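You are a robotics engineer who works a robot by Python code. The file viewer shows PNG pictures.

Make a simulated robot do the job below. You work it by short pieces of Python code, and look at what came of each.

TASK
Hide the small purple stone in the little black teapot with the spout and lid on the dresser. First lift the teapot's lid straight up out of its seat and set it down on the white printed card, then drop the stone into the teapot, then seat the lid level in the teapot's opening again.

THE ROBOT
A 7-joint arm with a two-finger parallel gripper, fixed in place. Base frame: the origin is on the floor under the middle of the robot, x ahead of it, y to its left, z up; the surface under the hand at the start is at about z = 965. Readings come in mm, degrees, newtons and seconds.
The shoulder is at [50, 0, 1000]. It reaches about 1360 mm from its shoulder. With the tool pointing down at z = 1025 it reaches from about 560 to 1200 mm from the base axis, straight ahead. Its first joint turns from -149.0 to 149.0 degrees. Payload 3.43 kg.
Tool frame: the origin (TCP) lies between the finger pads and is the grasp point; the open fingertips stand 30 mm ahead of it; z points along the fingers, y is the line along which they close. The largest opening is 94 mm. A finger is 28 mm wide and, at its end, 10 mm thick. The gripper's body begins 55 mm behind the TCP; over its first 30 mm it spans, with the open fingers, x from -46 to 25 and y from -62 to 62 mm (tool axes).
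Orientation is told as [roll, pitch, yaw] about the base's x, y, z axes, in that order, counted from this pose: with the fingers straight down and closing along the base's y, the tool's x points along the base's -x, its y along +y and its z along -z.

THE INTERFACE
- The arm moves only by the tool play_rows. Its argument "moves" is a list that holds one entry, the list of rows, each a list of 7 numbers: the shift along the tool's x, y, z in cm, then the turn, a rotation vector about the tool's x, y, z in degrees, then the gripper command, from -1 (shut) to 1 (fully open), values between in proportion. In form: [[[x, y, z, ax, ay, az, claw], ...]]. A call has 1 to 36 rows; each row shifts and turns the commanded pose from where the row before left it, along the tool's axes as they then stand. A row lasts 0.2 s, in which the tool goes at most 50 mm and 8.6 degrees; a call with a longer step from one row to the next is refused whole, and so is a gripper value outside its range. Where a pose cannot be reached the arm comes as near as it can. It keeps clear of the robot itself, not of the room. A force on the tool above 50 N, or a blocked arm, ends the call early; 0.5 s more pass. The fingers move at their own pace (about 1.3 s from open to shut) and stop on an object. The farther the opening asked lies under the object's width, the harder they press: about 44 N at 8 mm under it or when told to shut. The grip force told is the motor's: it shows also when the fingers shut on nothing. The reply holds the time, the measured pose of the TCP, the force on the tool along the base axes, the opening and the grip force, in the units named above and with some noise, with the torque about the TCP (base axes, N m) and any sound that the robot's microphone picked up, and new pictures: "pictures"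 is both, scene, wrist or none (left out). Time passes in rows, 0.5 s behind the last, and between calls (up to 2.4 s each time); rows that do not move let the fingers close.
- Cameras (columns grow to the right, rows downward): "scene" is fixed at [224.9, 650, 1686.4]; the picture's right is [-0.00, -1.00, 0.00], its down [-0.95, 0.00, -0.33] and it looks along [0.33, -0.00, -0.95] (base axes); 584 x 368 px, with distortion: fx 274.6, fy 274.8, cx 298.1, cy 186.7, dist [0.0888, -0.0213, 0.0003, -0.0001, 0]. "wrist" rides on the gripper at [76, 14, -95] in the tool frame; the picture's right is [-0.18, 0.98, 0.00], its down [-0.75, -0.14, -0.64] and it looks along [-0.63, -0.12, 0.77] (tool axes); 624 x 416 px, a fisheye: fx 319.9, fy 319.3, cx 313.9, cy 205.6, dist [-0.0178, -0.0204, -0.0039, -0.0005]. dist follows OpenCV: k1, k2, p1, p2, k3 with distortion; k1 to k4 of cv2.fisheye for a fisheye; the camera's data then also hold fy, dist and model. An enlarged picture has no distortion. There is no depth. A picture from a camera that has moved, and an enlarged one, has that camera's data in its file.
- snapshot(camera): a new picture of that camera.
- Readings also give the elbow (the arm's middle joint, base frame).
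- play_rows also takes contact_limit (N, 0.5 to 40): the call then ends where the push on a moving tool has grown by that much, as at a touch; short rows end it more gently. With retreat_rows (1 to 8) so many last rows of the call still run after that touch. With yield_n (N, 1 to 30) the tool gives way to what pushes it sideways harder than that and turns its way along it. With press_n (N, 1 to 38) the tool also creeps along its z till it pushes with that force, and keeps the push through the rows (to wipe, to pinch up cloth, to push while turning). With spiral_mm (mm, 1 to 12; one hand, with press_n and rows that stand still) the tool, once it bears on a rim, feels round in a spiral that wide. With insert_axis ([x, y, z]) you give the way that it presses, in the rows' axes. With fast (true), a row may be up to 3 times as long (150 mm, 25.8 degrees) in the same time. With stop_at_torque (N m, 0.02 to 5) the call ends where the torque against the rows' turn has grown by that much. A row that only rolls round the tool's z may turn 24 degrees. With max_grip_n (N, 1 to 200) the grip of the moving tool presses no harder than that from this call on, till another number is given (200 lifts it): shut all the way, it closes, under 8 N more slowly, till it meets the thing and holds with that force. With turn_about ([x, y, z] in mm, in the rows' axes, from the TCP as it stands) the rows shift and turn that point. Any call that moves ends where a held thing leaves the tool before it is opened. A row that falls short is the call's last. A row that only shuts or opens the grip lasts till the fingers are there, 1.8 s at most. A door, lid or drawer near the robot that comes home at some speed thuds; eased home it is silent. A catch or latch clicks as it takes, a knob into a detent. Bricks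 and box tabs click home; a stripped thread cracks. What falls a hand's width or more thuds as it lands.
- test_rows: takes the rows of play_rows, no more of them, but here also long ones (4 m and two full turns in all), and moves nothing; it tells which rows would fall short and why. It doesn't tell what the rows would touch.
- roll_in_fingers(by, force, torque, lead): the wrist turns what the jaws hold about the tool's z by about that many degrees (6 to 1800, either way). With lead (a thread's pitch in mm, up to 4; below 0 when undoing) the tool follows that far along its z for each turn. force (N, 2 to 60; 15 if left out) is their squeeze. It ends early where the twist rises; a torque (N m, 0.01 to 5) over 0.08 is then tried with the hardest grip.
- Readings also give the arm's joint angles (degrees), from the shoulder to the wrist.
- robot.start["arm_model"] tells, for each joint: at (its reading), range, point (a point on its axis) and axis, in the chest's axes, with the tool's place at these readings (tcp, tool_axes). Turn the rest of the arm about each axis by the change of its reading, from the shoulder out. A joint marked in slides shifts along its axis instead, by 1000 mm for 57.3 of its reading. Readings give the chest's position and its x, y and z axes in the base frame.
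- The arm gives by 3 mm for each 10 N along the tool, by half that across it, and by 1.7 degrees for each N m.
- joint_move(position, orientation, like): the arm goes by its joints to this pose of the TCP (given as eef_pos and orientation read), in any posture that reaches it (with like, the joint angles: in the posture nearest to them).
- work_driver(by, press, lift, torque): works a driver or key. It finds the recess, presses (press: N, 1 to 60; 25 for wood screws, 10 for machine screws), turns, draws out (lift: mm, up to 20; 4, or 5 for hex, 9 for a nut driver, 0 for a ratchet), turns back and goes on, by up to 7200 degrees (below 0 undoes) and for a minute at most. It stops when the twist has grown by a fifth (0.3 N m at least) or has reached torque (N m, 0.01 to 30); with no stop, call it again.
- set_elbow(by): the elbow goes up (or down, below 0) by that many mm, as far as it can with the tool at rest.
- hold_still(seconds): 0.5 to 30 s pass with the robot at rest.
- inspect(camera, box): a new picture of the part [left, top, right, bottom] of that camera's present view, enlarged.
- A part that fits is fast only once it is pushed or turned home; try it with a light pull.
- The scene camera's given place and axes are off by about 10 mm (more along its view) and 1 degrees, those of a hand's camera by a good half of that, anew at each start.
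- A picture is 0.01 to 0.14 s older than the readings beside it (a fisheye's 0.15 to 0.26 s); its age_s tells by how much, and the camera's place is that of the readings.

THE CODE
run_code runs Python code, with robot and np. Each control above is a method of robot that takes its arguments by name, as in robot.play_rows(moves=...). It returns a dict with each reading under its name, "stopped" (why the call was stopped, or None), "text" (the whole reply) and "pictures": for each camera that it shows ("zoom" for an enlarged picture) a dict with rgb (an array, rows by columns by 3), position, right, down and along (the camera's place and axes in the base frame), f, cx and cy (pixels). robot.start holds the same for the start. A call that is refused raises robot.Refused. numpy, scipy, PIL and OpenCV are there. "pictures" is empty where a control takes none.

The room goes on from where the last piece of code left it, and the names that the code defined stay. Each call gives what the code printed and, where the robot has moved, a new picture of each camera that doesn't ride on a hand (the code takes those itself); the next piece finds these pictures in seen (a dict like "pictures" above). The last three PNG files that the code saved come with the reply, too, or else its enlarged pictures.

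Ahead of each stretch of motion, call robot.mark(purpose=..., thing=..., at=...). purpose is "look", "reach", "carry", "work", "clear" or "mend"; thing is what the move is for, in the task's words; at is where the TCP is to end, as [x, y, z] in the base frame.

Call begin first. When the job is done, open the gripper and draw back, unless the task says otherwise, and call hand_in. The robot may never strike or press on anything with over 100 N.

Request:
begin()

```text
The code runs in /workdir/runs/start0.
t: 0.0
eef_pos: [568.1, 776.1, 1137.2]
orientation: [0.2, -0.1, 0.0]
contact_force: [-0.2, -0.8, -0.1]
moment: [-0.02, -0.01, 0.0]
finger_gap: 94.1
grip_force: 0.0
joint angles: [-56.2, 109.9, 14.1, 14.1, 0.1, -109.8, 56.2]
elbow: [516.4, 695.4, 1304.1]
chest position: [0.1, 0.0, 999.8]
chest axes: [[1.0, 0.0, 0.0], [0.0, 1.0, 0.0], [0.0, 0.0, 1.0]]
at 0 s; pictures: scene
```

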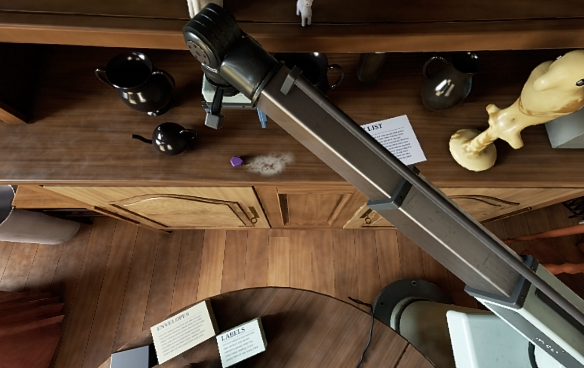

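```python
import numpy as np, cv2
from PIL import Image
print({k:v for k,v in robot.start.items() if k not in('pictures','text')})
for k,p in robot.start['pictures'].items():
    print(k,{a:b for a,b in p.items() if a!='rgb'})
def save(p,name,s=1):
    im=Image.fromarray(np.array(p['rgb']).astype(np.uint8))
    if s!=1: im=im.resize((int(im.width*s),int(im.height*s)),Image.LANCZOS)
    im.save(name)
s0=robot.snapshot(camera='scene')['pictures']['scene']
save(s0,'s0.png',2.5)
w0=robot.snapshot(camera='wrist')['pictures']['wrist']
print({a:b for a,b in w0.items() if a!='rgb'})
save(w0,'w0.png',2)
z0=robot.inspect(camera='scene',box=[120,100,260,190])['pictures']['zoom']
print({a:b for a,b in z0.items() if a!='rgb'}, z0['rgb'].shape)
save(z0,'z0.png')
```

```text
{'stopped': None, 't': 0.0, 'eef_pos': [568.1, 776.1, 1137.2], 'orientation': [0.2, -0.1, 0.0], 'contact_force': [-0.2, -0.8, -0.1], 'moment': [-0.02, -0.01, 0.0], 'finger_gap': 94.1, 'grip_force': 0.0, 'joint angles': [-56.2, 109.9, 14.1, 14.1, 0.1, -109.8, 56.2], 'elbow': [516.4, 695.4, 1304.1], 'chest position': [0.1, 0.0, 999.8], 'chest axes': [[1.0, 0.0, 0.0], [0.0, 1.0, 0.0], [0.0, 0.0, 1.0]], 'arm_model': {'at': [-56.19, 109.89, 14.09, 14.09, 0.06, -109.83, 56.19], 'range': [[-147.0, 147.0], [38.0, 138.0], [0.0, 19.0], [0.0, 19.0], [-164.0, 164.0], [-115.0, 115.0], [-172.0, 172.0]], 'point': [[50.0, 0.0, -130.0], [50.0, 0.0, 0.0], [377.5, 489.0, 213.0], [516.6, 696.8, 303.5], [516.6, 696.8, 303.5], [568.9, 774.9, 337.5], [568.9, 775.0, 272.5]], 'axis': [[0.0, 0.0, -1.0], [0.8309, -0.5564, 0.0], [0.5232, 0.7813, 0.3403], [0.5232, 0.7813, 0.3403], [0.5232, 0.7813, 0.3403], [0.8311, -0.5561, -0.001], [-0.0002, 0.0015, -1.0]], 'slides': [False, False, True, True, False, False, False], 'tcp': [568.9, 775.2, 137.5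], 'tool_axes': [[-1.0, -0.0003, 0.0002], [-0.0003, 1.0, 0.0015], [-0.0002, 0.0015, -1.0]]}}
scene {'position': array([ 224.9,  650. , 1686.4]), 'right': array([-0.0039, -1.    ,  0.    ]), 'down': array([-0.9453,  0.0037, -0.3262]), 'along': array([ 0.3262, -0.0013, -0.9453]), 'f': 274.6, 'cx': 298.1, 'cy': 186.7, 'fy': 274.8, 'dist': array([ 0.0888, -0.0213,  0.0003, -0.0001,  0.    ]), 'model': 'radial', 'age_s': 0.102}
wrist {'position': array([ 492.2,  788.5, 1232.5]), 'right': array([0.1848, 0.9828, 0.0015]), 'down': array([ 0.7541, -0.1428,  0.641 ]), 'along': array([ 0.6302, -0.1173, -0.7675]), 'f': 319.9, 'cx': 313.9, 'cy': 205.6, 'fy': 319.3, 'dist': array([-0.0178, -0.0204, -0.0039, -0.0005]), 'model': 'fisheye', 'age_s': 0.203}
{'position': array([ 492.2,  788.5, 1232.5]), 'right': array([0.1848, 0.9828, 0.0015]), 'down': array([ 0.7541, -0.1428,  0.641 ]), 'along': array([ 0.6302, -0.1173, -0.7675]), 'f': 319.9, 'cx': 313.9, 'cy': 205.6, 'fy': 319.3, 'dist': array([-0.0178, -0.0204, -0.0039, -0.0005]), 'model': 'fisheye', 'age_s': 0.203}
{'position': array([ 224.9,  650. , 1686.4]), 'right': array([-0.0039, -1.    ,  0.    ]), 'down': array([-0.9453,  0.0037, -0.3262]), 'along': array([ 0.3262, -0.0013, -0.9453]), 'f': 1147.9, 'cx': 731.6, 'cy': 358.4, 'age_s': 0.102} (372, 584, 3)
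at 0 s; pictures: s0.png, w0.png, z0.png
```

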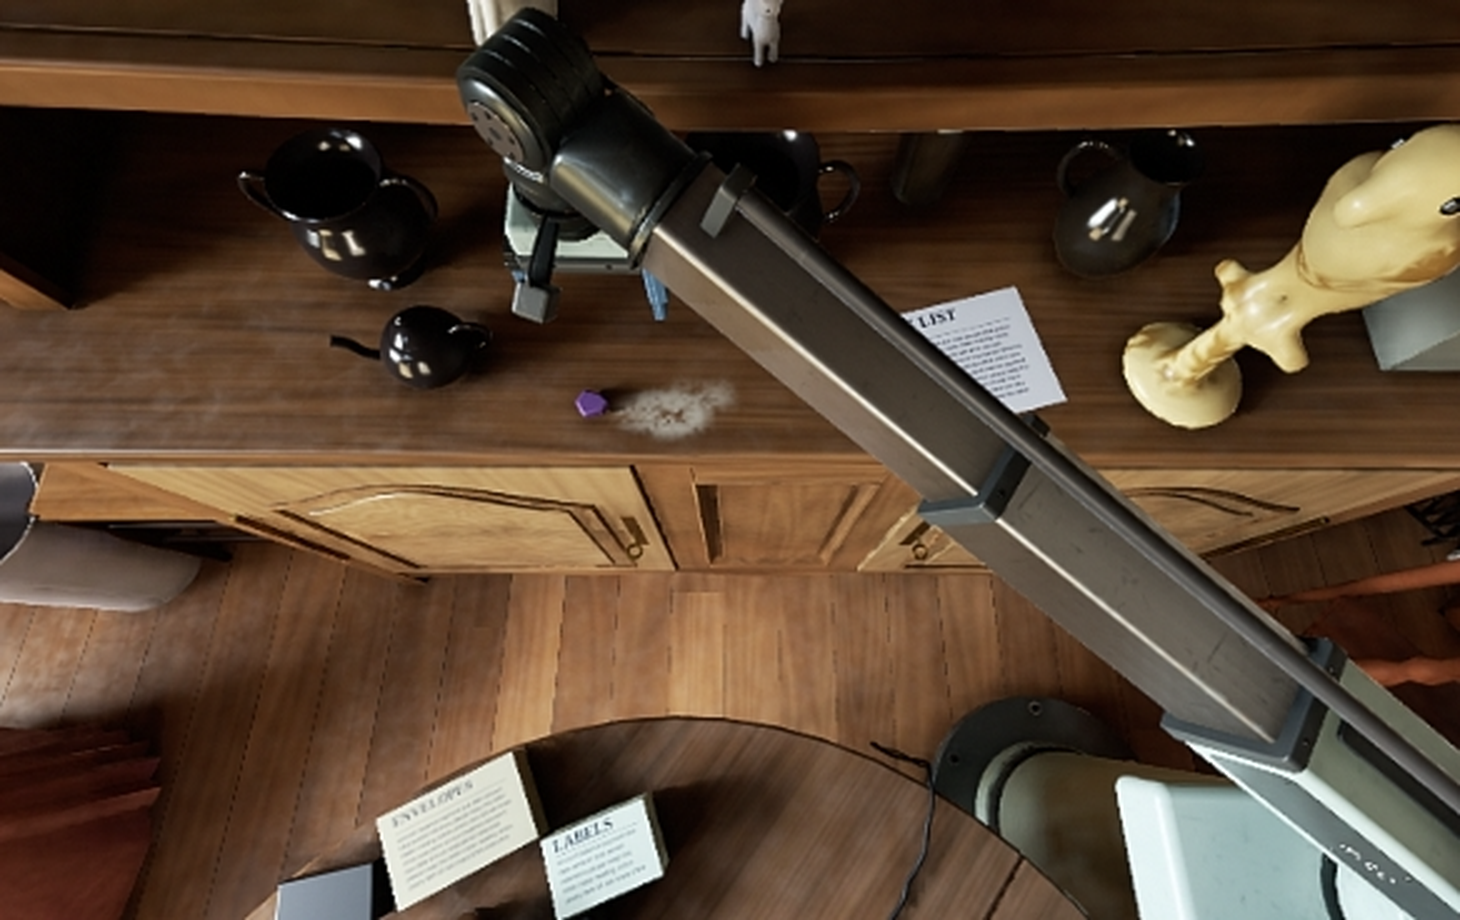

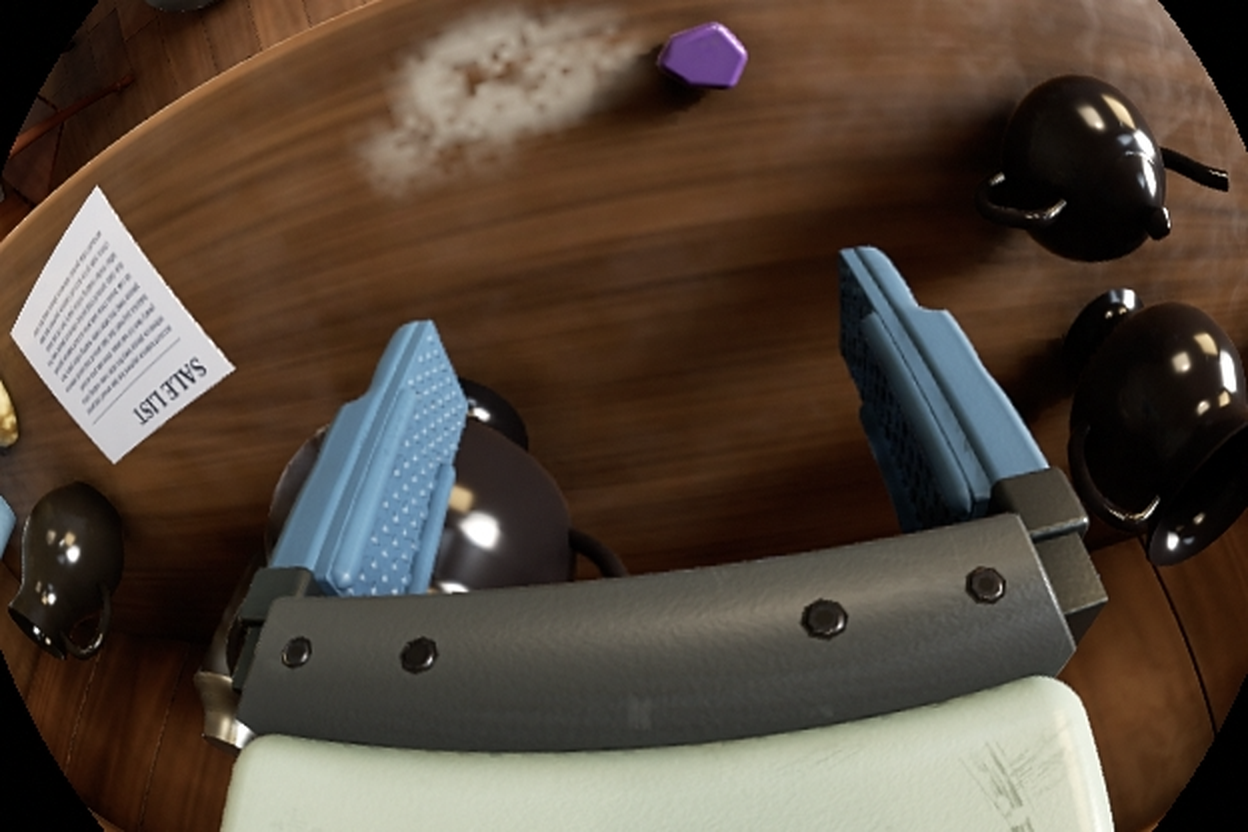

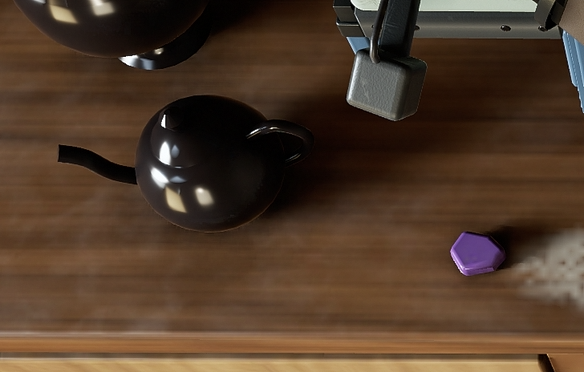

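```python
def gam(p,name,s=2,g=0.5):
    a=(255*(np.array(p['rgb'])/255.)**g).astype(np.uint8)
    im=Image.fromarray(a); im=im.resize((int(im.width*s),int(im.height*s)),Image.LANCZOS); im.save(name)
def info(p): print({a:(b.round(4).tolist() if hasattr(b,'round') else b) for a,b in p.items() if a!='rgb'},p['rgb'].shape)
z1=robot.inspect(camera='scene',box=[128,112,204,162])['pictures']['zoom']; info(z1); gam(z1,'z1.png')
z2=robot.inspect(camera='wrist',box=[478,25,624,145])['pictures']['zoom']; info(z2); gam(z2,'z2.png')
z3=robot.inspect(camera='wrist',box=[310,0,400,60])['pictures']['zoom']; info(z3); gam(z3,'z3.png',2,0.8)
```

```text
{'position': [224.9, 650.0, 1686.4], 'right': [-0.0039, -1.0, 0.0], 'down': [-0.9453, 0.0037, -0.3262], 'along': [0.3262, -0.0013, -0.9453], 'f': 2064.5, 'cx': 1260.9, 'cy': 552.7, 'age_s': 0.102} (372, 584, 3)
{'position': [492.2, 788.5, 1232.5], 'right': [0.1848, 0.9828, 0.0015], 'down': [0.7541, -0.1428, 0.641], 'along': [0.6302, -0.1173, -0.7675], 'f': 323.1, 'cx': -69.0, 'cy': 692.7, 'age_s': 0.203} (624, 624, 3)
{'position': [492.2, 788.5, 1232.5], 'right': [0.1848, 0.9828, 0.0015], 'down': [0.7541, -0.1428, 0.641], 'along': [0.6302, -0.1173, -0.7675], 'f': 1811.5, 'cx': 25.7, 'cy': 1474.0, 'age_s': 0.203} (624, 624, 3)
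at 0 s; pictures: z1.png, z2.png, z3.png
```

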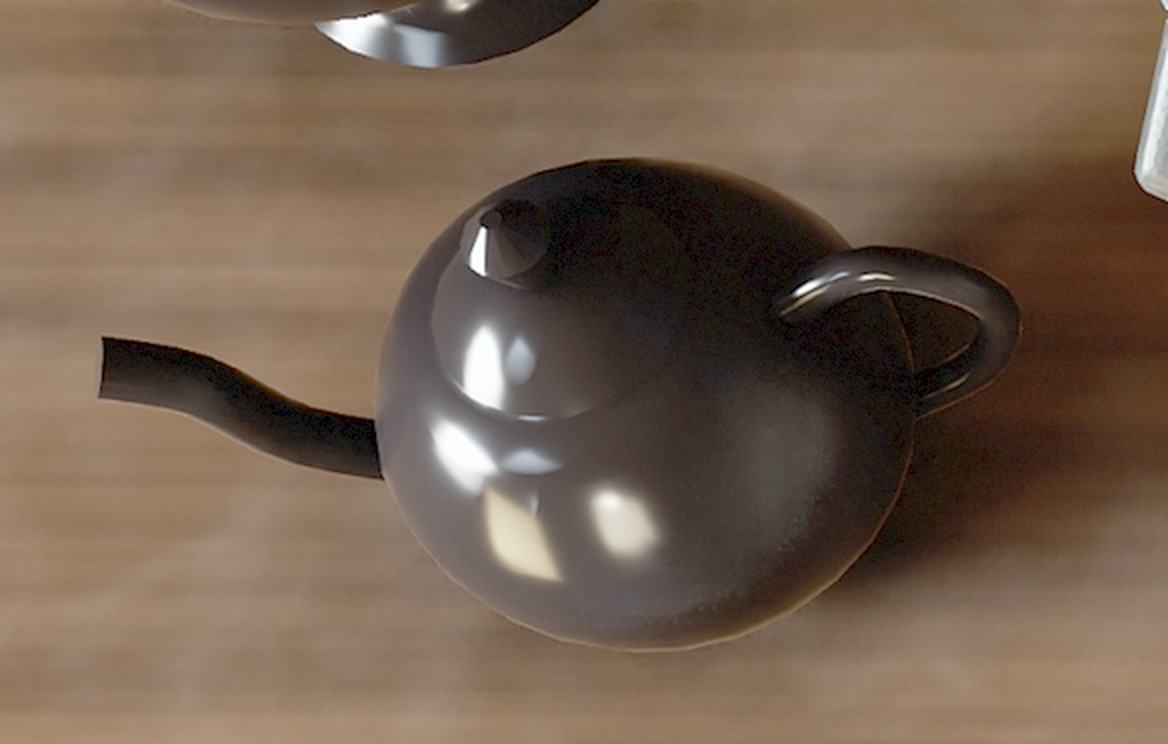

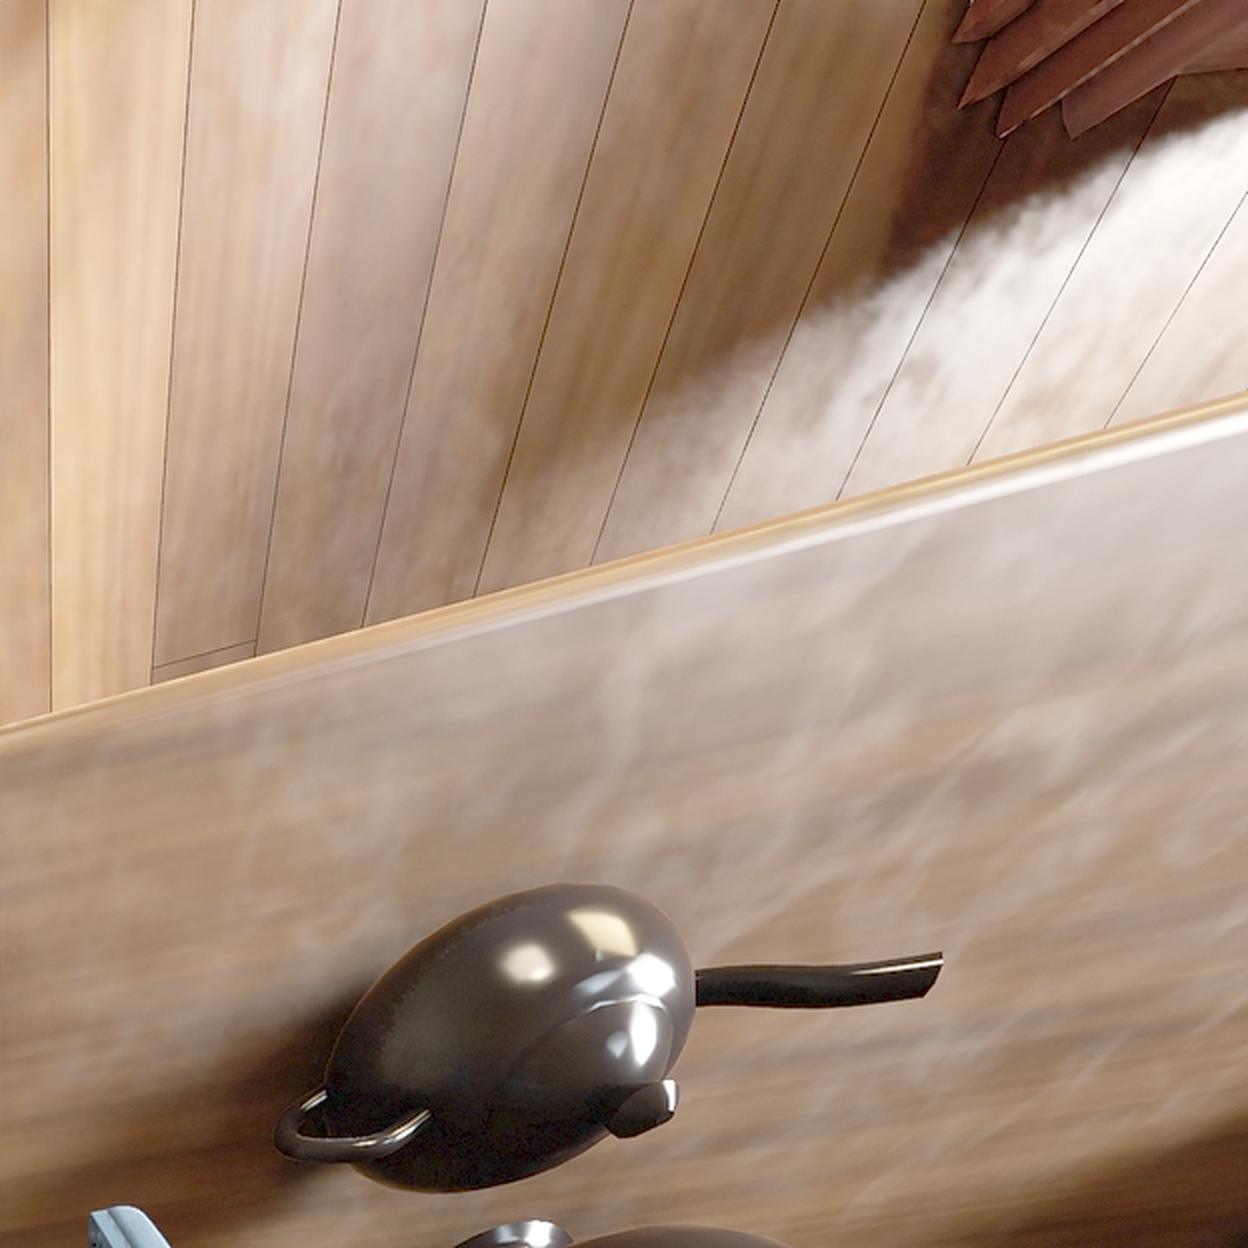

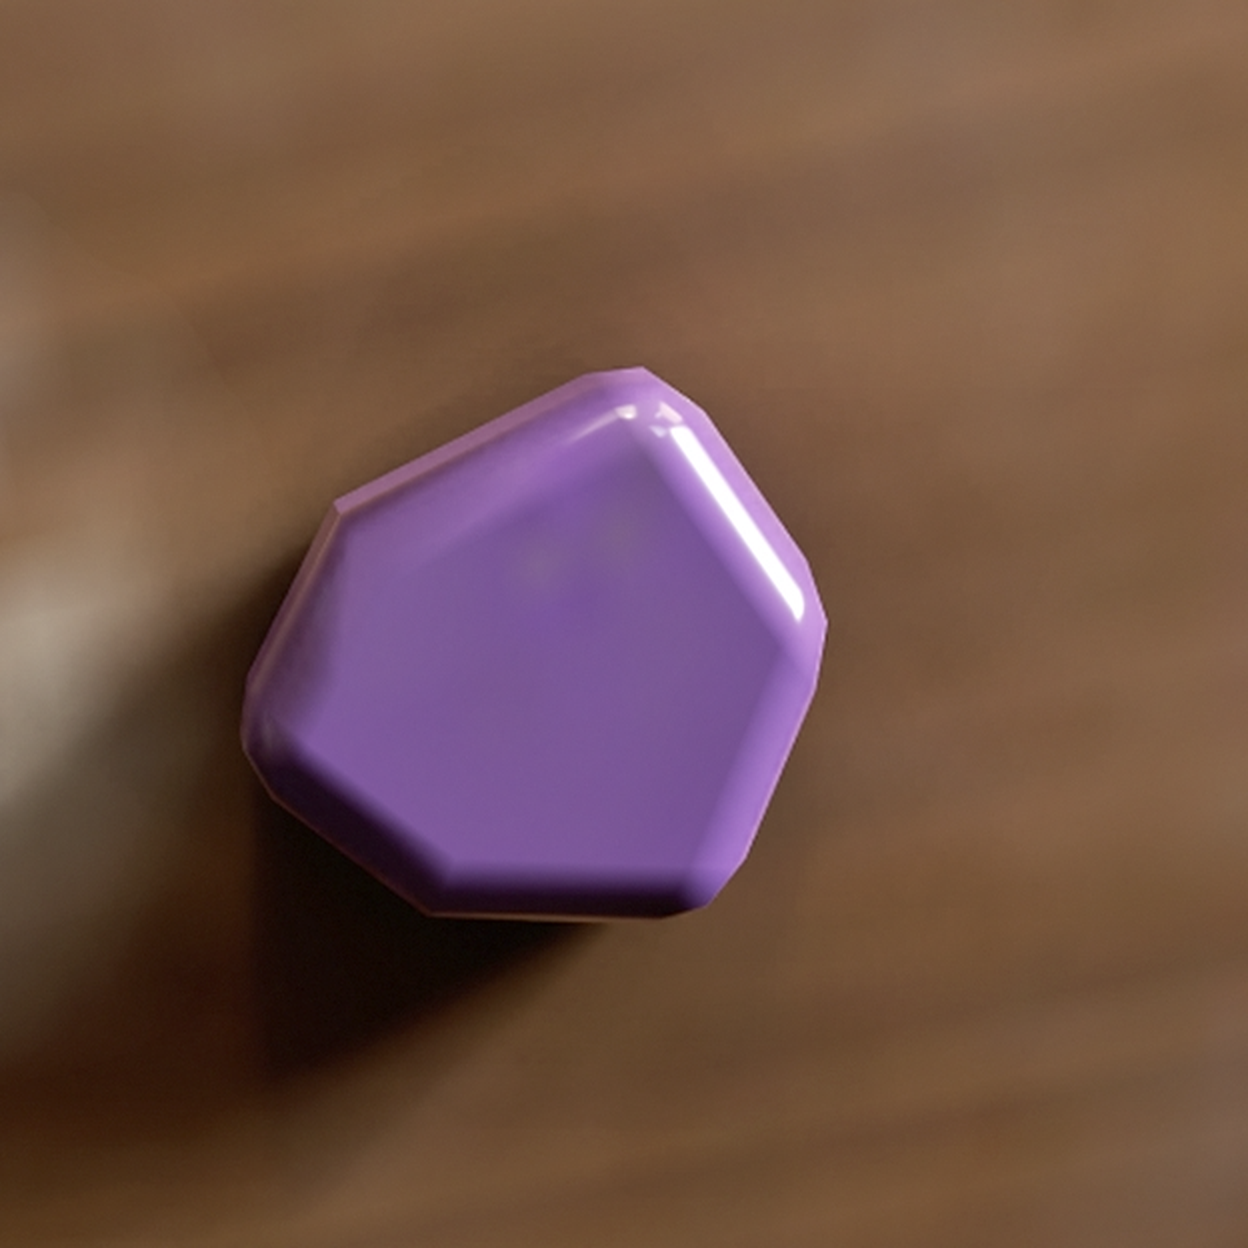

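```python
def ray(p,u,v):
    K=np.array([[p['f'],0,p['cx']],[0,p.get('fy',p['f']),p['cy']],[0,0,1.]])
    pt=np.array([[[u,v]]],float)
    m=p.get('model')
    if m=='fisheye': x,y=cv2.fisheye.undistortPoints(pt,K,np.array(p['dist'],float))[0,0]
    elif m=='radial': x,y=cv2.undistortPoints(pt,K,np.array(p['dist'],float))[0,0]
    else: x,y=(u-p['cx'])/p['f'],(v-p['cy'])/p['f']
    d=x*np.array(p['right'])+y*np.array(p['down'])+np.array(p['along'])
    return np.array(p['position'],float),d/np.linalg.norm(d)
def onz(p,u,v,z):
    o,d=ray(p,u,v); return o+d*(z-o[2])/d[2]
def tri(*rs):
    A=np.zeros((3,3));b=np.zeros(3)
    for o,d in rs:
        M=np.eye(3)-np.outer(d,d);A+=M;b+=M@o
    x=np.linalg.solve(A,b)
    return x.round(1),[round(float(np.linalg.norm(np.cross(x-o,d))),1) for o,d in rs]
def proj(p,X):
    X=np.atleast_2d(np.array(X,float))-np.array(p['position'])
    c=np.stack([X@np.array(p['right']),X@np.array(p['down']),X@np.array(p['along'])],1)
    K=np.array([[p['f'],0,p['cx']],[0,p.get('fy',p['f']),p['cy']],[0,0,1.]])
    m=p.get('model')
    if m=='fisheye': return cv2.fisheye.projectPoints(c[None],np.zeros(3),np.zeros(3),K,np.array(p['dist'],float))[0][0]
    if m=='radial': return cv2.projectPoints(c,np.zeros(3),np.zeros(3),K,np.array(p['dist'],float))[0][:,0]
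    return np.stack([c[:,0]/c[:,2]*p['f']+p['cx'],c[:,1]/c[:,2]*p['f']+p['cy']],1)
print('knob tip',tri(ray(z1,490/2,217/2),ray(z2,672/2,1108/2)))
print('spout tip',tri(ray(z1,100/2,368/2),ray(z2,935/2,975/2)))
print('stone',tri(ray(z0,475,250),ray(z3,550/2,680/2)))
print('stone z975',onz(z0,475,250,978),onz(z3,275,340,978))
for a,b in [((1016,287),(114,463)),((1066,401),(11,333))]:
    print('card',tri(ray(s0,a[0]/2.5,a[1]/2.5),ray(w0,b[0]/2,b[1]/2)), onz(s0,a[0]/2.5,a[1]/2.5,965))
for b in [(114,463),(11,333),(97,185),(234,370)]: print(onz(w0,b[0]/2,b[1]/2,965))
z4=robot.inspect(camera='wrist',box=[535,65,595,130])['pictures']['zoom']; info(z4); gam(z4,'z4.png')
z5=robot.inspect(camera='scene',box=[0,0,292,184])['pictures']['zoom']; info(z5); gam(z5,'z5.png',2.5,0.7)
z6=robot.inspect(camera='scene',box=[292,0,584,184])['pictures']['zoom']; info(z6); gam(z6,'z6.png',2.5,0.7)
```

```text
knob tip (array([ 597.2,  999.9, 1052.8]), [10.9, 10.9])
spout tip (array([ 582.3, 1077.7, 1028.6]), [10.2, 10.2])
stone (array([ 523.2,  807.8, 1032.2]), [1.0, 1.0])
stone z975 [547.41100942 821.88304544 978.        ] [532.17858202 811.87894575 978.        ]
card (array([696.2, 323.5, 962.6]), [4.8, 4.8]) [700.3261277  323.64949037 965.        ]
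card (array([548.5, 287.1, 963.3]), [2.9, 2.9]) [550.89962521 286.78869893 965.        ]
[688.42993332 331.78105634 965.        ]
[545.40965719 293.19334802 965.        ]
[492.28874427 483.99149258 965.        ]
[636.53904367 522.49440032 965.        ]
{'position': [492.2, 788.5, 1232.5], 'right': [0.1848, 0.9828, 0.0015], 'down': [0.7541, -0.1428, 0.641], 'along': [0.6302, -0.1173, -0.7675], 'f': 997.6, 'cx': -867.1, 'cy': 833.8, 'age_s': 0.203} (624, 624, 3)
{'position': [224.9, 650.0, 1686.4], 'right': [-0.0039, -1.0, 0.0], 'down': [-0.9453, 0.0037, -0.3262], 'along': [0.3262, -0.0013, -0.9453], 'f': 574.5, 'cx': 589.8, 'cy': 377.5, 'age_s': 0.102} (372, 584, 3)
{'position': [224.9, 650.0, 1686.4], 'right': [-0.0039, -1.0, 0.0], 'down': [-0.9453, 0.0037, -0.3262], 'along': [0.3262, -0.0013, -0.9453], 'f': 574.5, 'cx': 17.5, 'cy': 377.5, 'age_s': 0.102} (372, 584, 3)
at 0 s; pictures: z4.png, z5.png, z6.png
```

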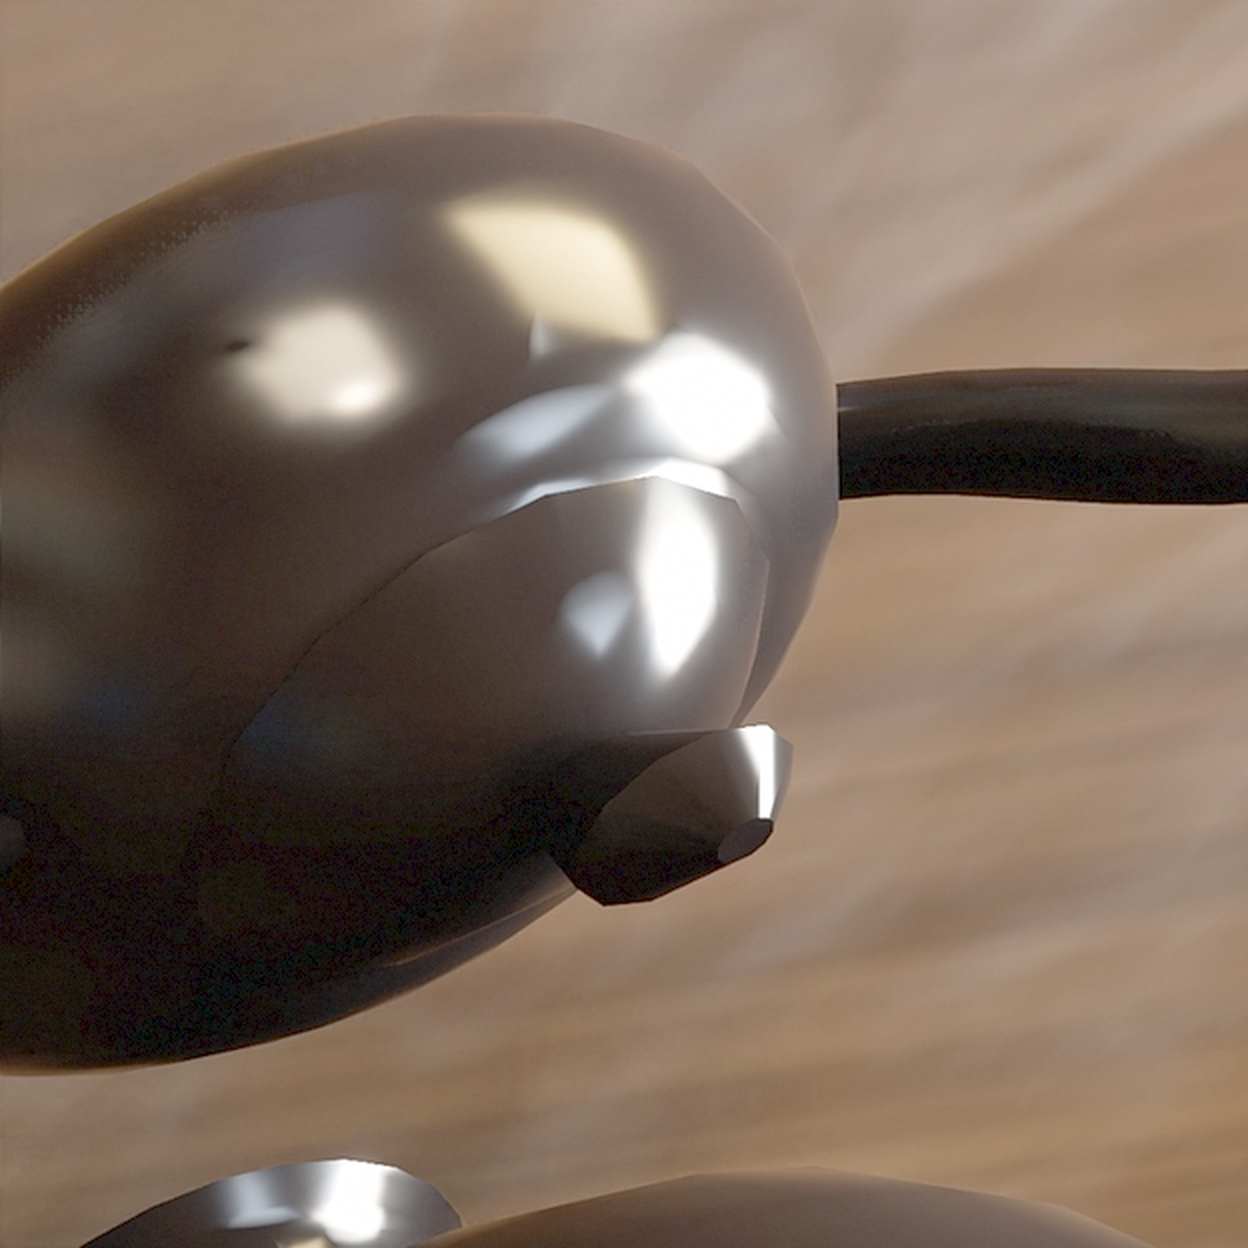

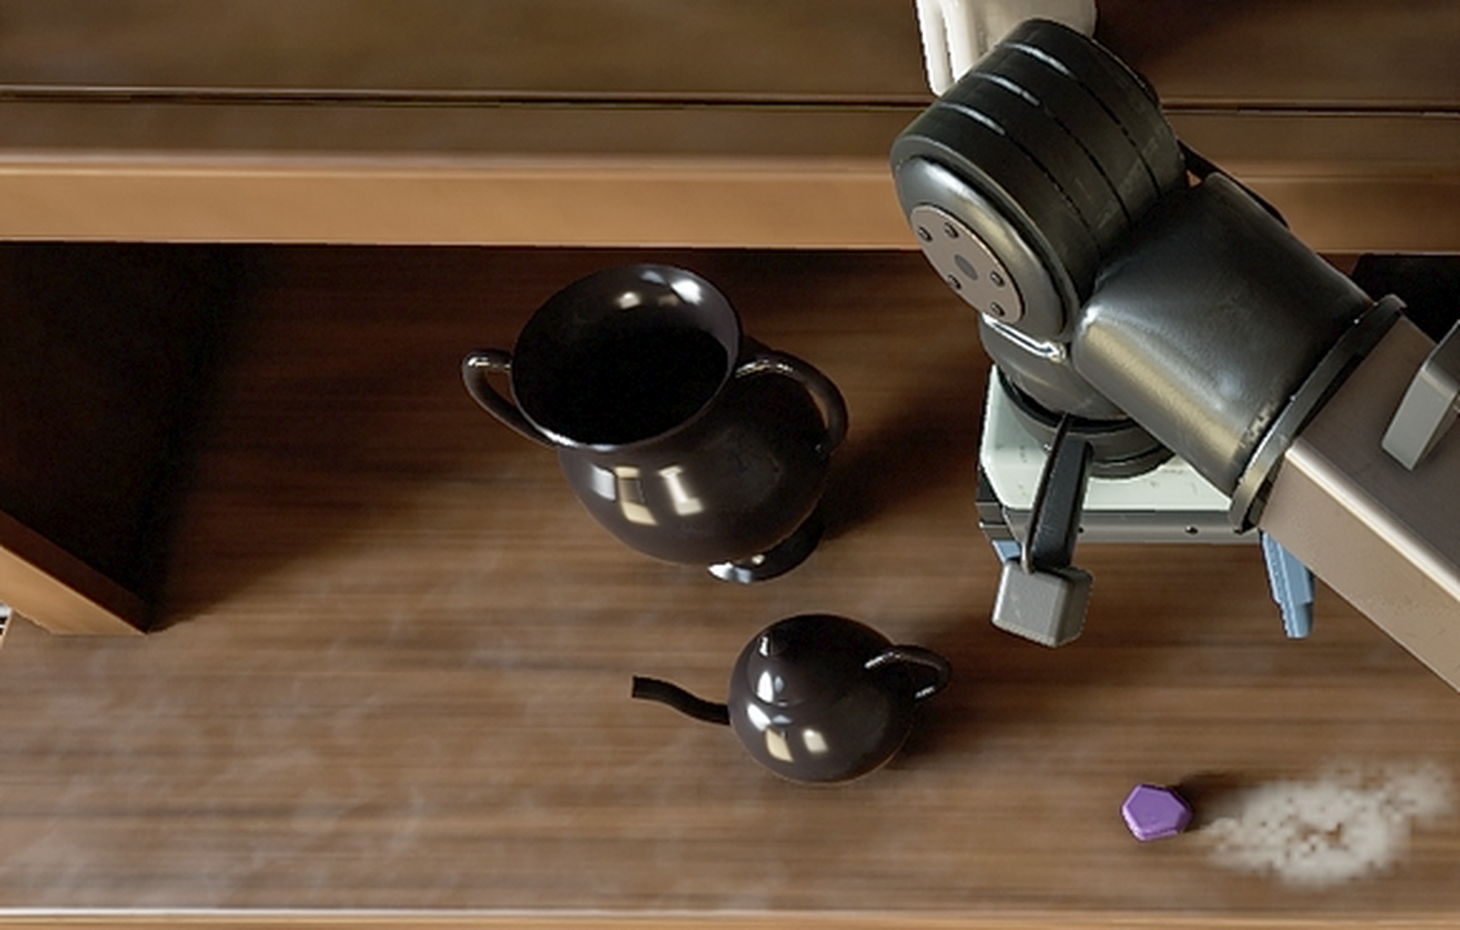

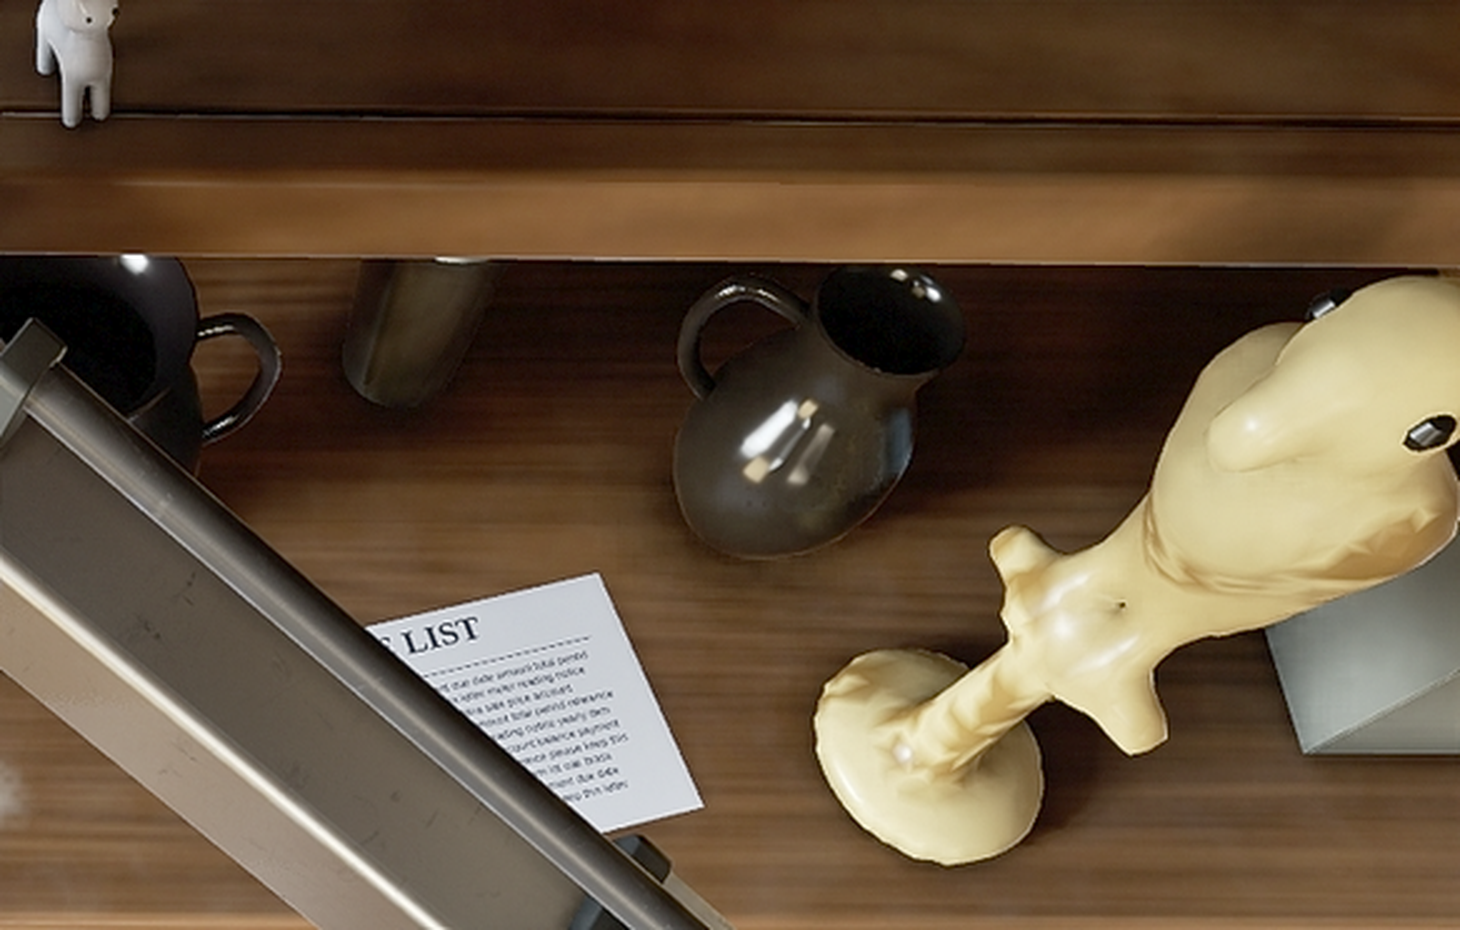

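```python
f1=robot.inspect(camera='wrist',box=[170,145,260,235])['pictures']['zoom']; info(f1); gam(f1,'f1.png',1.5,0.8)
f2=robot.inspect(camera='wrist',box=[400,110,490,200])['pictures']['zoom']; info(f2); gam(f2,'f2.png',1.5,0.6)
z7=robot.inspect(camera='scene',box=[195,95,305,180])['pictures']['zoom']; info(z7); gam(z7,'z7.png',2.5,0.8)
from scipy.spatial.transform import Rotation as Rot
R0=np.diag([-1.,1,-1])
def Rof(o): return Rot.from_euler('xyz',o,degrees=True).as_matrix()@R0
Rs=Rof(robot.start['orientation']); Ps=np.array(robot.start['eef_pos'])
for y in (-47,47):
  for x in (-14,-7,0,7,14):
    X=Ps+Rs@np.array([x,y,30.])
    print(x,y,(proj(f1 if y<0 else f2,X)*1.5).round(),(proj(z7,X)*2.5).round())
print('panel foot',onz(z5,150/2.5,632/2.5,965),'front edge',onz(z5,700/2.5,918/2.5,965))
print('vase foot',onz(z5,765/2.5,535/2.5,968))
for z in (1080,1100,1120,1140): print(z,onz(z5,626/2.5,357/2.5,z),onz(z5,600/2.5,450/2.5,z))
```

```text
{'position': [492.2, 788.5, 1232.5], 'right': [0.1848, 0.9828, 0.0015], 'down': [0.7541, -0.1428, 0.641], 'along': [0.6302, -0.1173, -0.7675], 'f': 1937.1, 'cx': 953.6, 'cy': 416.5, 'age_s': 0.203} (624, 624, 3)
{'position': [492.2, 788.5, 1232.5], 'right': [0.1848, 0.9828, 0.0015], 'down': [0.7541, -0.1428, 0.641], 'along': [0.6302, -0.1173, -0.7675], 'f': 1690.9, 'cx': -467.1, 'cy': 623.4, 'age_s': 0.203} (624, 624, 3)
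{'position': [224.9, 650.0, 1686.4], 'right': [-0.0039, -1.0, 0.0], 'down': [-0.9453, 0.0037, -0.3262], 'along': [0.3262, -0.0013, -0.9453], 'f': 1213.8, 'cx': 502.0, 'cy': 401.4, 'age_s': 0.102} (372, 584, 3)
-14 -47 [[670. 550.]] [[887. 325.]]
-7 -47 [[624. 449.]] [[886. 353.]]
0 -47 [[576. 342.]] [[884. 381.]]
7 -47 [[525. 229.]] [[883. 410.]]
14 -47 [[470. 109.]] [[882. 439.]]
-14 47 [[162. 640.]] [[457. 326.]]
-7 47 [[165. 538.]] [[454. 354.]]
0 47 [[169. 429.]] [[451. 382.]]
7 47 [[173. 314.]] [[449. 411.]]
14 47 [[178. 191.]] [[446. 439.]]
panel foot [ 666.22396113 1409.01240805  965.        ] front edge [ 490.01643969 1063.039204    965.        ]
vase foot [ 728.14153886 1064.32251891  968.        ]
1080 [ 758.60173066 1089.06919761 1080.        ] [ 700.57224043 1091.28809967 1080.        ]
1100 [ 740.99943084 1074.58802355 1100.        ] [ 684.883842   1076.73374283 1100.        ]
1120 [ 723.39713101 1060.10684949 1120.        ] [ 669.19544357 1062.17938598 1120.        ]
1140 [ 705.79483119 1045.62567542 1140.        ] [ 653.50704514 1047.62502913 1140.        ]
at 0 s; pictures: f1.png, f2.png, z7.png
```

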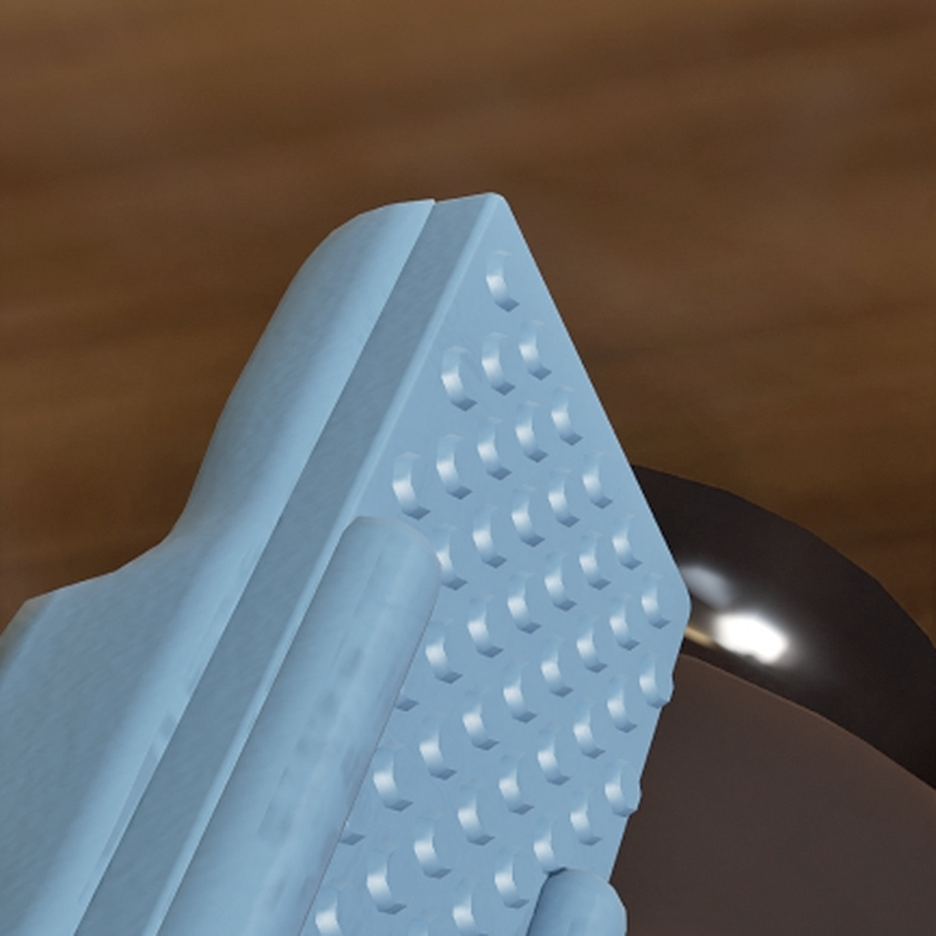

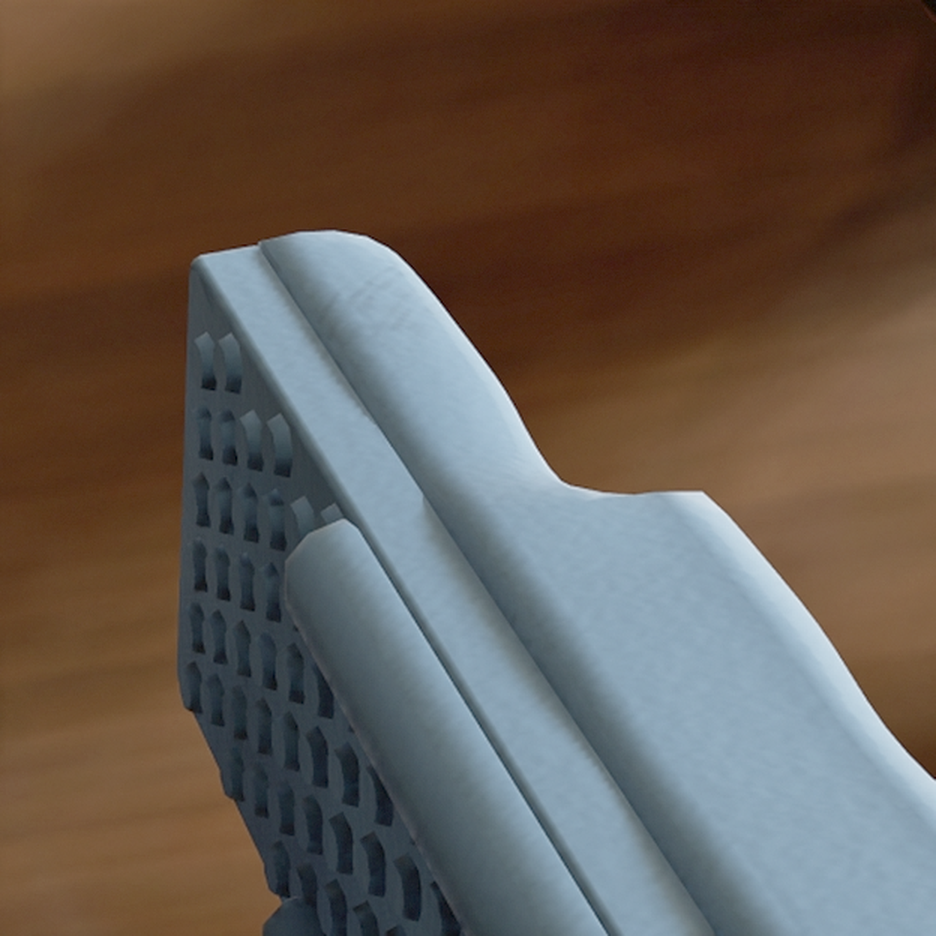

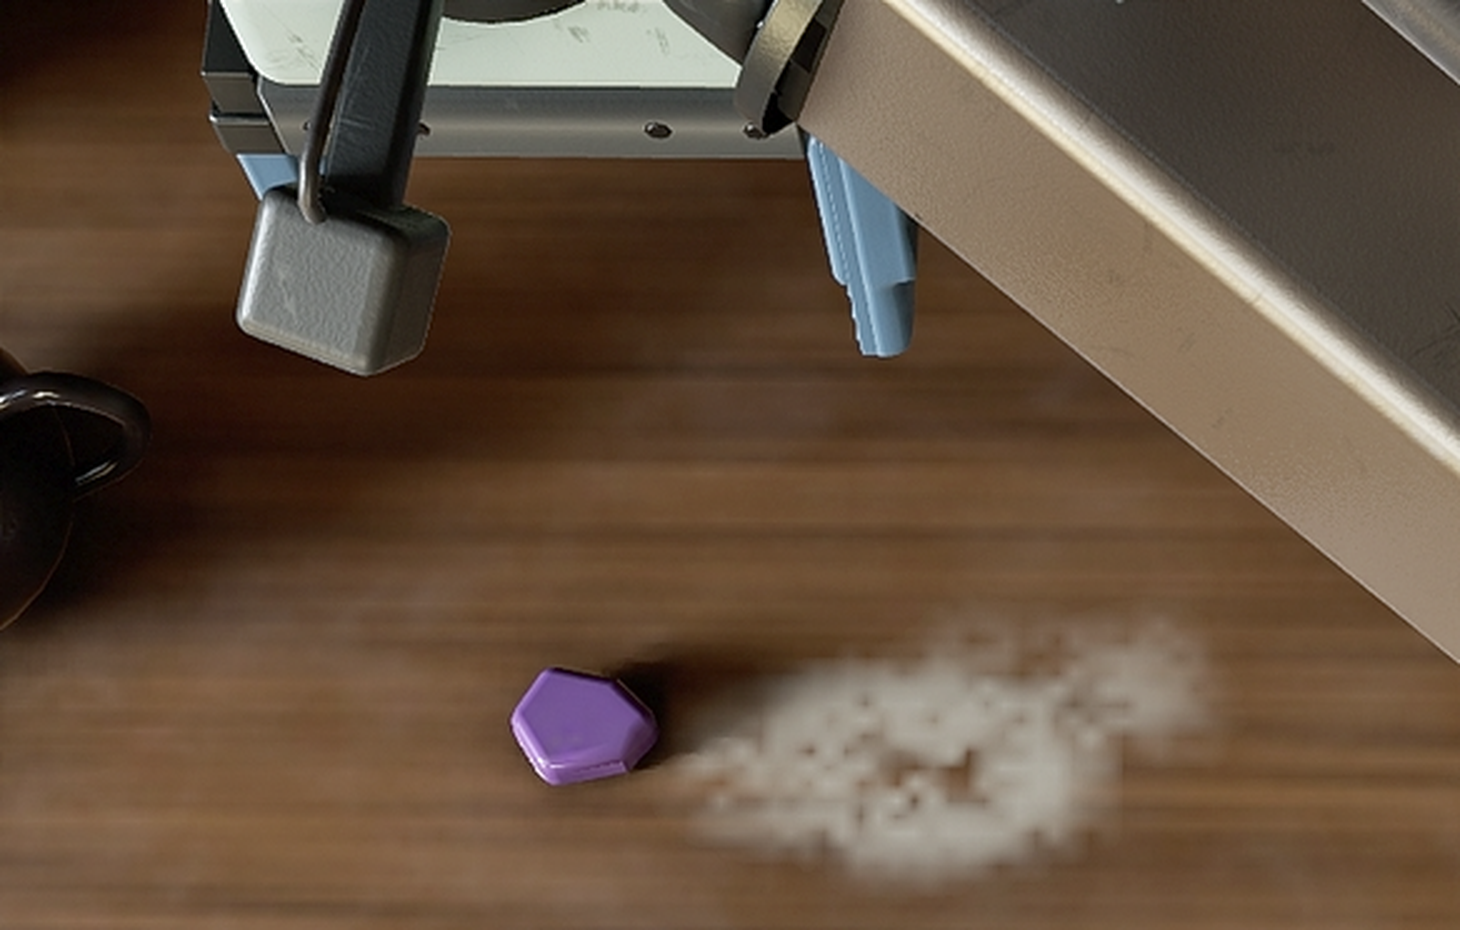

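```python
from scipy.optimize import least_squares
def Cmat(p): 
    M=np.stack([p['right'],p['down'],p['along']],1); U,_,Vt=np.linalg.svd(M); return U@Vt
# nominal camera in tool frame
am=robot.start['arm_model']
Rct=Rs.T@Cmat(w0); tct=Rs.T@(np.array(w0['position'])-Ps); print(Rct.round(4),tct)
def iswrist(p): return abs(p['position'][2]-1686.4)>1
def corr(p,c):
    q=dict(p); C=Cmat(p); d=c[:6] if iswrist(p) else c[6:12]
    q['position']=np.array(p['position'])+C@d[:3]
    C2=C@Rot.from_rotvec(np.radians(d[3:6])).as_matrix()
    q['right'],q['down'],q['along']=C2[:,0],C2[:,1],C2[:,2]; return q
def toolpose(p):
    R=Cmat(p)@Rct.T; return np.array(p['position'])-R@tct,R
obs={ 'knob':[(z1,245,108.5),(z4,746/2,840/2)],
 'spout':[(z1,50,184),(z2,935/2,975/2)],
 'c1':[(z6,598/2.5,573/2.5),(w0,57,231.5)],
 'c2':[(z6,704/2.5,806/2.5),(w0,5.5,166.5)],
 'st1':[(z7,553/2.5,672/2.5),(z3,690/2,870/2)],
 'st2':[(z7,556/2.5,757/2.5),(z3,640/2,450/2)],
}
zpri={'c1':(965.5,1.5),'c2':(965.5,1.5),'st1':(981,4),'st2':(981,4)}
fixed=[(f1,Ps+Rs@[14,-47,30],502/1.5,190/1.5),(f1,Ps+Rs@[-14,-47,30],693/1.5,605/1.5),
       (f2,Ps+Rs@[14,47,30],192/1.5,255/1.5),(f2,Ps+Rs@[-14,47,30],178/1.5,690/1.5),
       (z7,Ps+Rs@[14,-47,30],863/2.5,354/2.5)]
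def sig(p,X,mm=0.5):
    return np.hypot(1.0,p['f']*mm/np.linalg.norm(X-p['position']))
def BA(verbose=True):
    names=list(obs); X0=[]
    for n in names:
        X0+=list(onz(*obs[n][-1],zpri[n][0]) if n in zpri else tri(*[ray(*o) for o in obs[n]])[0])
    def res(x):
        c=x[:12]; r=list(c/np.array([4,4,5,.55,.55,.55,8,8,12,1,1,1]))
        for i,n in enumerate(names):
            X=x[12+3*i:15+3*i]
            for p,u,v in obs[n]:
                o,d=ray(corr(p,c),u,v); L=np.linalg.norm(X-o)
                r+=list(np.cross(X-o,d)/np.hypot(0.4,L/p['f']*0.8))
            if n in zpri: r.append((X[2]-zpri[n][0])/zpri[n][1])
        for p,X,u,v in fixed:
            o,d=ray(corr(p,c),u,v); r+=list(np.cross(X-o,d)/0.7)
        return np.array(r)
    s=least_squares(res,np.r_[np.zeros(12),X0]); cov=np.linalg.inv(s.jac.T@s.jac); sd=np.sqrt(np.diag(cov))
    P={n:s.x[12+3*i:15+3*i] for i,n in enumerate(names)}
    if verbose:
        print('cost',2*s.cost,'cal',s.x[:12].round(2))
        for i,n in enumerate(names): print(n,P[n].round(1),sd[12+3*i:15+3*i].round(1))
    return s.x[:12],P
cal,PT=BA()
C=lambda p:corr(p,cal)
print('card',[onz(C(w0),b[0]/2,b[1]/2,965).round() for b in [(114,463),(11,333),(97,185),(234,370)]])
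print('panel foot',onz(C(z5),150/2.5,632/2.5,965),'front edge',onz(C(z5),700/2.5,918/2.5,965))
print('vase foot',onz(C(z5),765/2.5,535/2.5,968))
for z in (1080,1100,1120,1140): print(z,onz(C(z5),626/2.5,357/2.5,z).round(),onz(C(z5),600/2.5,450/2.5,z).round())
for z in (1150,1200,1250,1300): print('shelf',onz(C(z5),700/2.5,165/2.5,z).round(),onz(C(z5),700/2.5,248/2.5,z).round())
print('statue',onz(C(z6),930/2.5,755/2.5,970))
v1=robot.inspect(camera='wrist',box=[530,140,624,290])['pictures']['zoom']; info(v1); gam(v1,'v1.png',1.5,0.5)
v2=robot.inspect(camera='scene',box=[0,0,100,140])['pictures']['zoom']; info(v2); gam(v2,'v2.png',2,0.5)
```

```text
[[-0.1848 -0.7552 -0.6289]
 [ 0.9828 -0.1406 -0.12  ]
 [ 0.0022 -0.6402  0.7682]] [ 75.7335546   12.73304544 -95.38845979]
cost 8.378447448438529 cal [-0.72 -2.36 -1.25  0.3  -0.18  0.15 -0.87  5.32 21.05 -0.64  0.3  -0.56]
knob [ 582.2  985.2 1056.8] [2.2 3.1 3.5]
spout [ 567.  1060.2 1032.7] [2.5 3.9 4. ]
c1 [681.1 334.6 965.5] [3.4 4.7 1.4]
c2 [539.  294.9 965.3] [3.1 4.9 1.4]
st1 [539.1 818.7 981. ] [1.3 0.9 2.8]
st2 [517.7 817.6 978.2] [1.2 0.9 2.6]
card [array([681., 334., 965.]), array([539., 295., 965.]), array([487., 485., 965.]), array([631., 523., 965.])]
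panel foot [ 635.05455538 1373.47440007  965.        ] front edge [ 470.84431041 1044.28160836  965.        ]
vase foot [ 697.99908721 1045.72580703  968.        ]
1080 [ 724. 1067. 1080.] [ 669. 1069. 1080.]
1100 [ 707. 1053. 1100.] [ 654. 1055. 1100.]
1120 [ 690. 1038. 1120.] [ 639. 1040. 1120.]
1140 [ 673. 1024. 1140.] [ 624. 1026. 1140.]
shelf [ 772. 1004. 1150.] [ 724.  995. 1150.]
shelf [ 719.  969. 1200.] [ 676.  962. 1200.]
shelf [ 666.  935. 1250.] [ 627.  928. 1250.]
shelf [ 613.  901. 1300.] [ 579.  895. 1300.]
statue [567.45733642 171.36310125 970.        ]
{'position': [492.2, 788.5, 1232.5], 'right': [0.1848, 0.9828, 0.0015], 'down': [0.7541, -0.1428, 0.641], 'along': [0.6302, -0.1173, -0.7675], 'f': 690.0, 'cx': -563.7, 'cy': 272.2, 'age_s': 0.203} (624, 624, 3)
{'position': [224.9, 650.0, 1686.4], 'right': [-0.0039, -1.0, 0.0], 'down': [-0.9453, 0.0037, -0.3262], 'along': [0.3262, -0.0013, -0.9453], 'f': 773.0, 'cx': 798.7, 'cy': 495.0, 'age_s': 0.102} (372, 584, 3)
at 0 s; pictures: v1.png, v2.png
```

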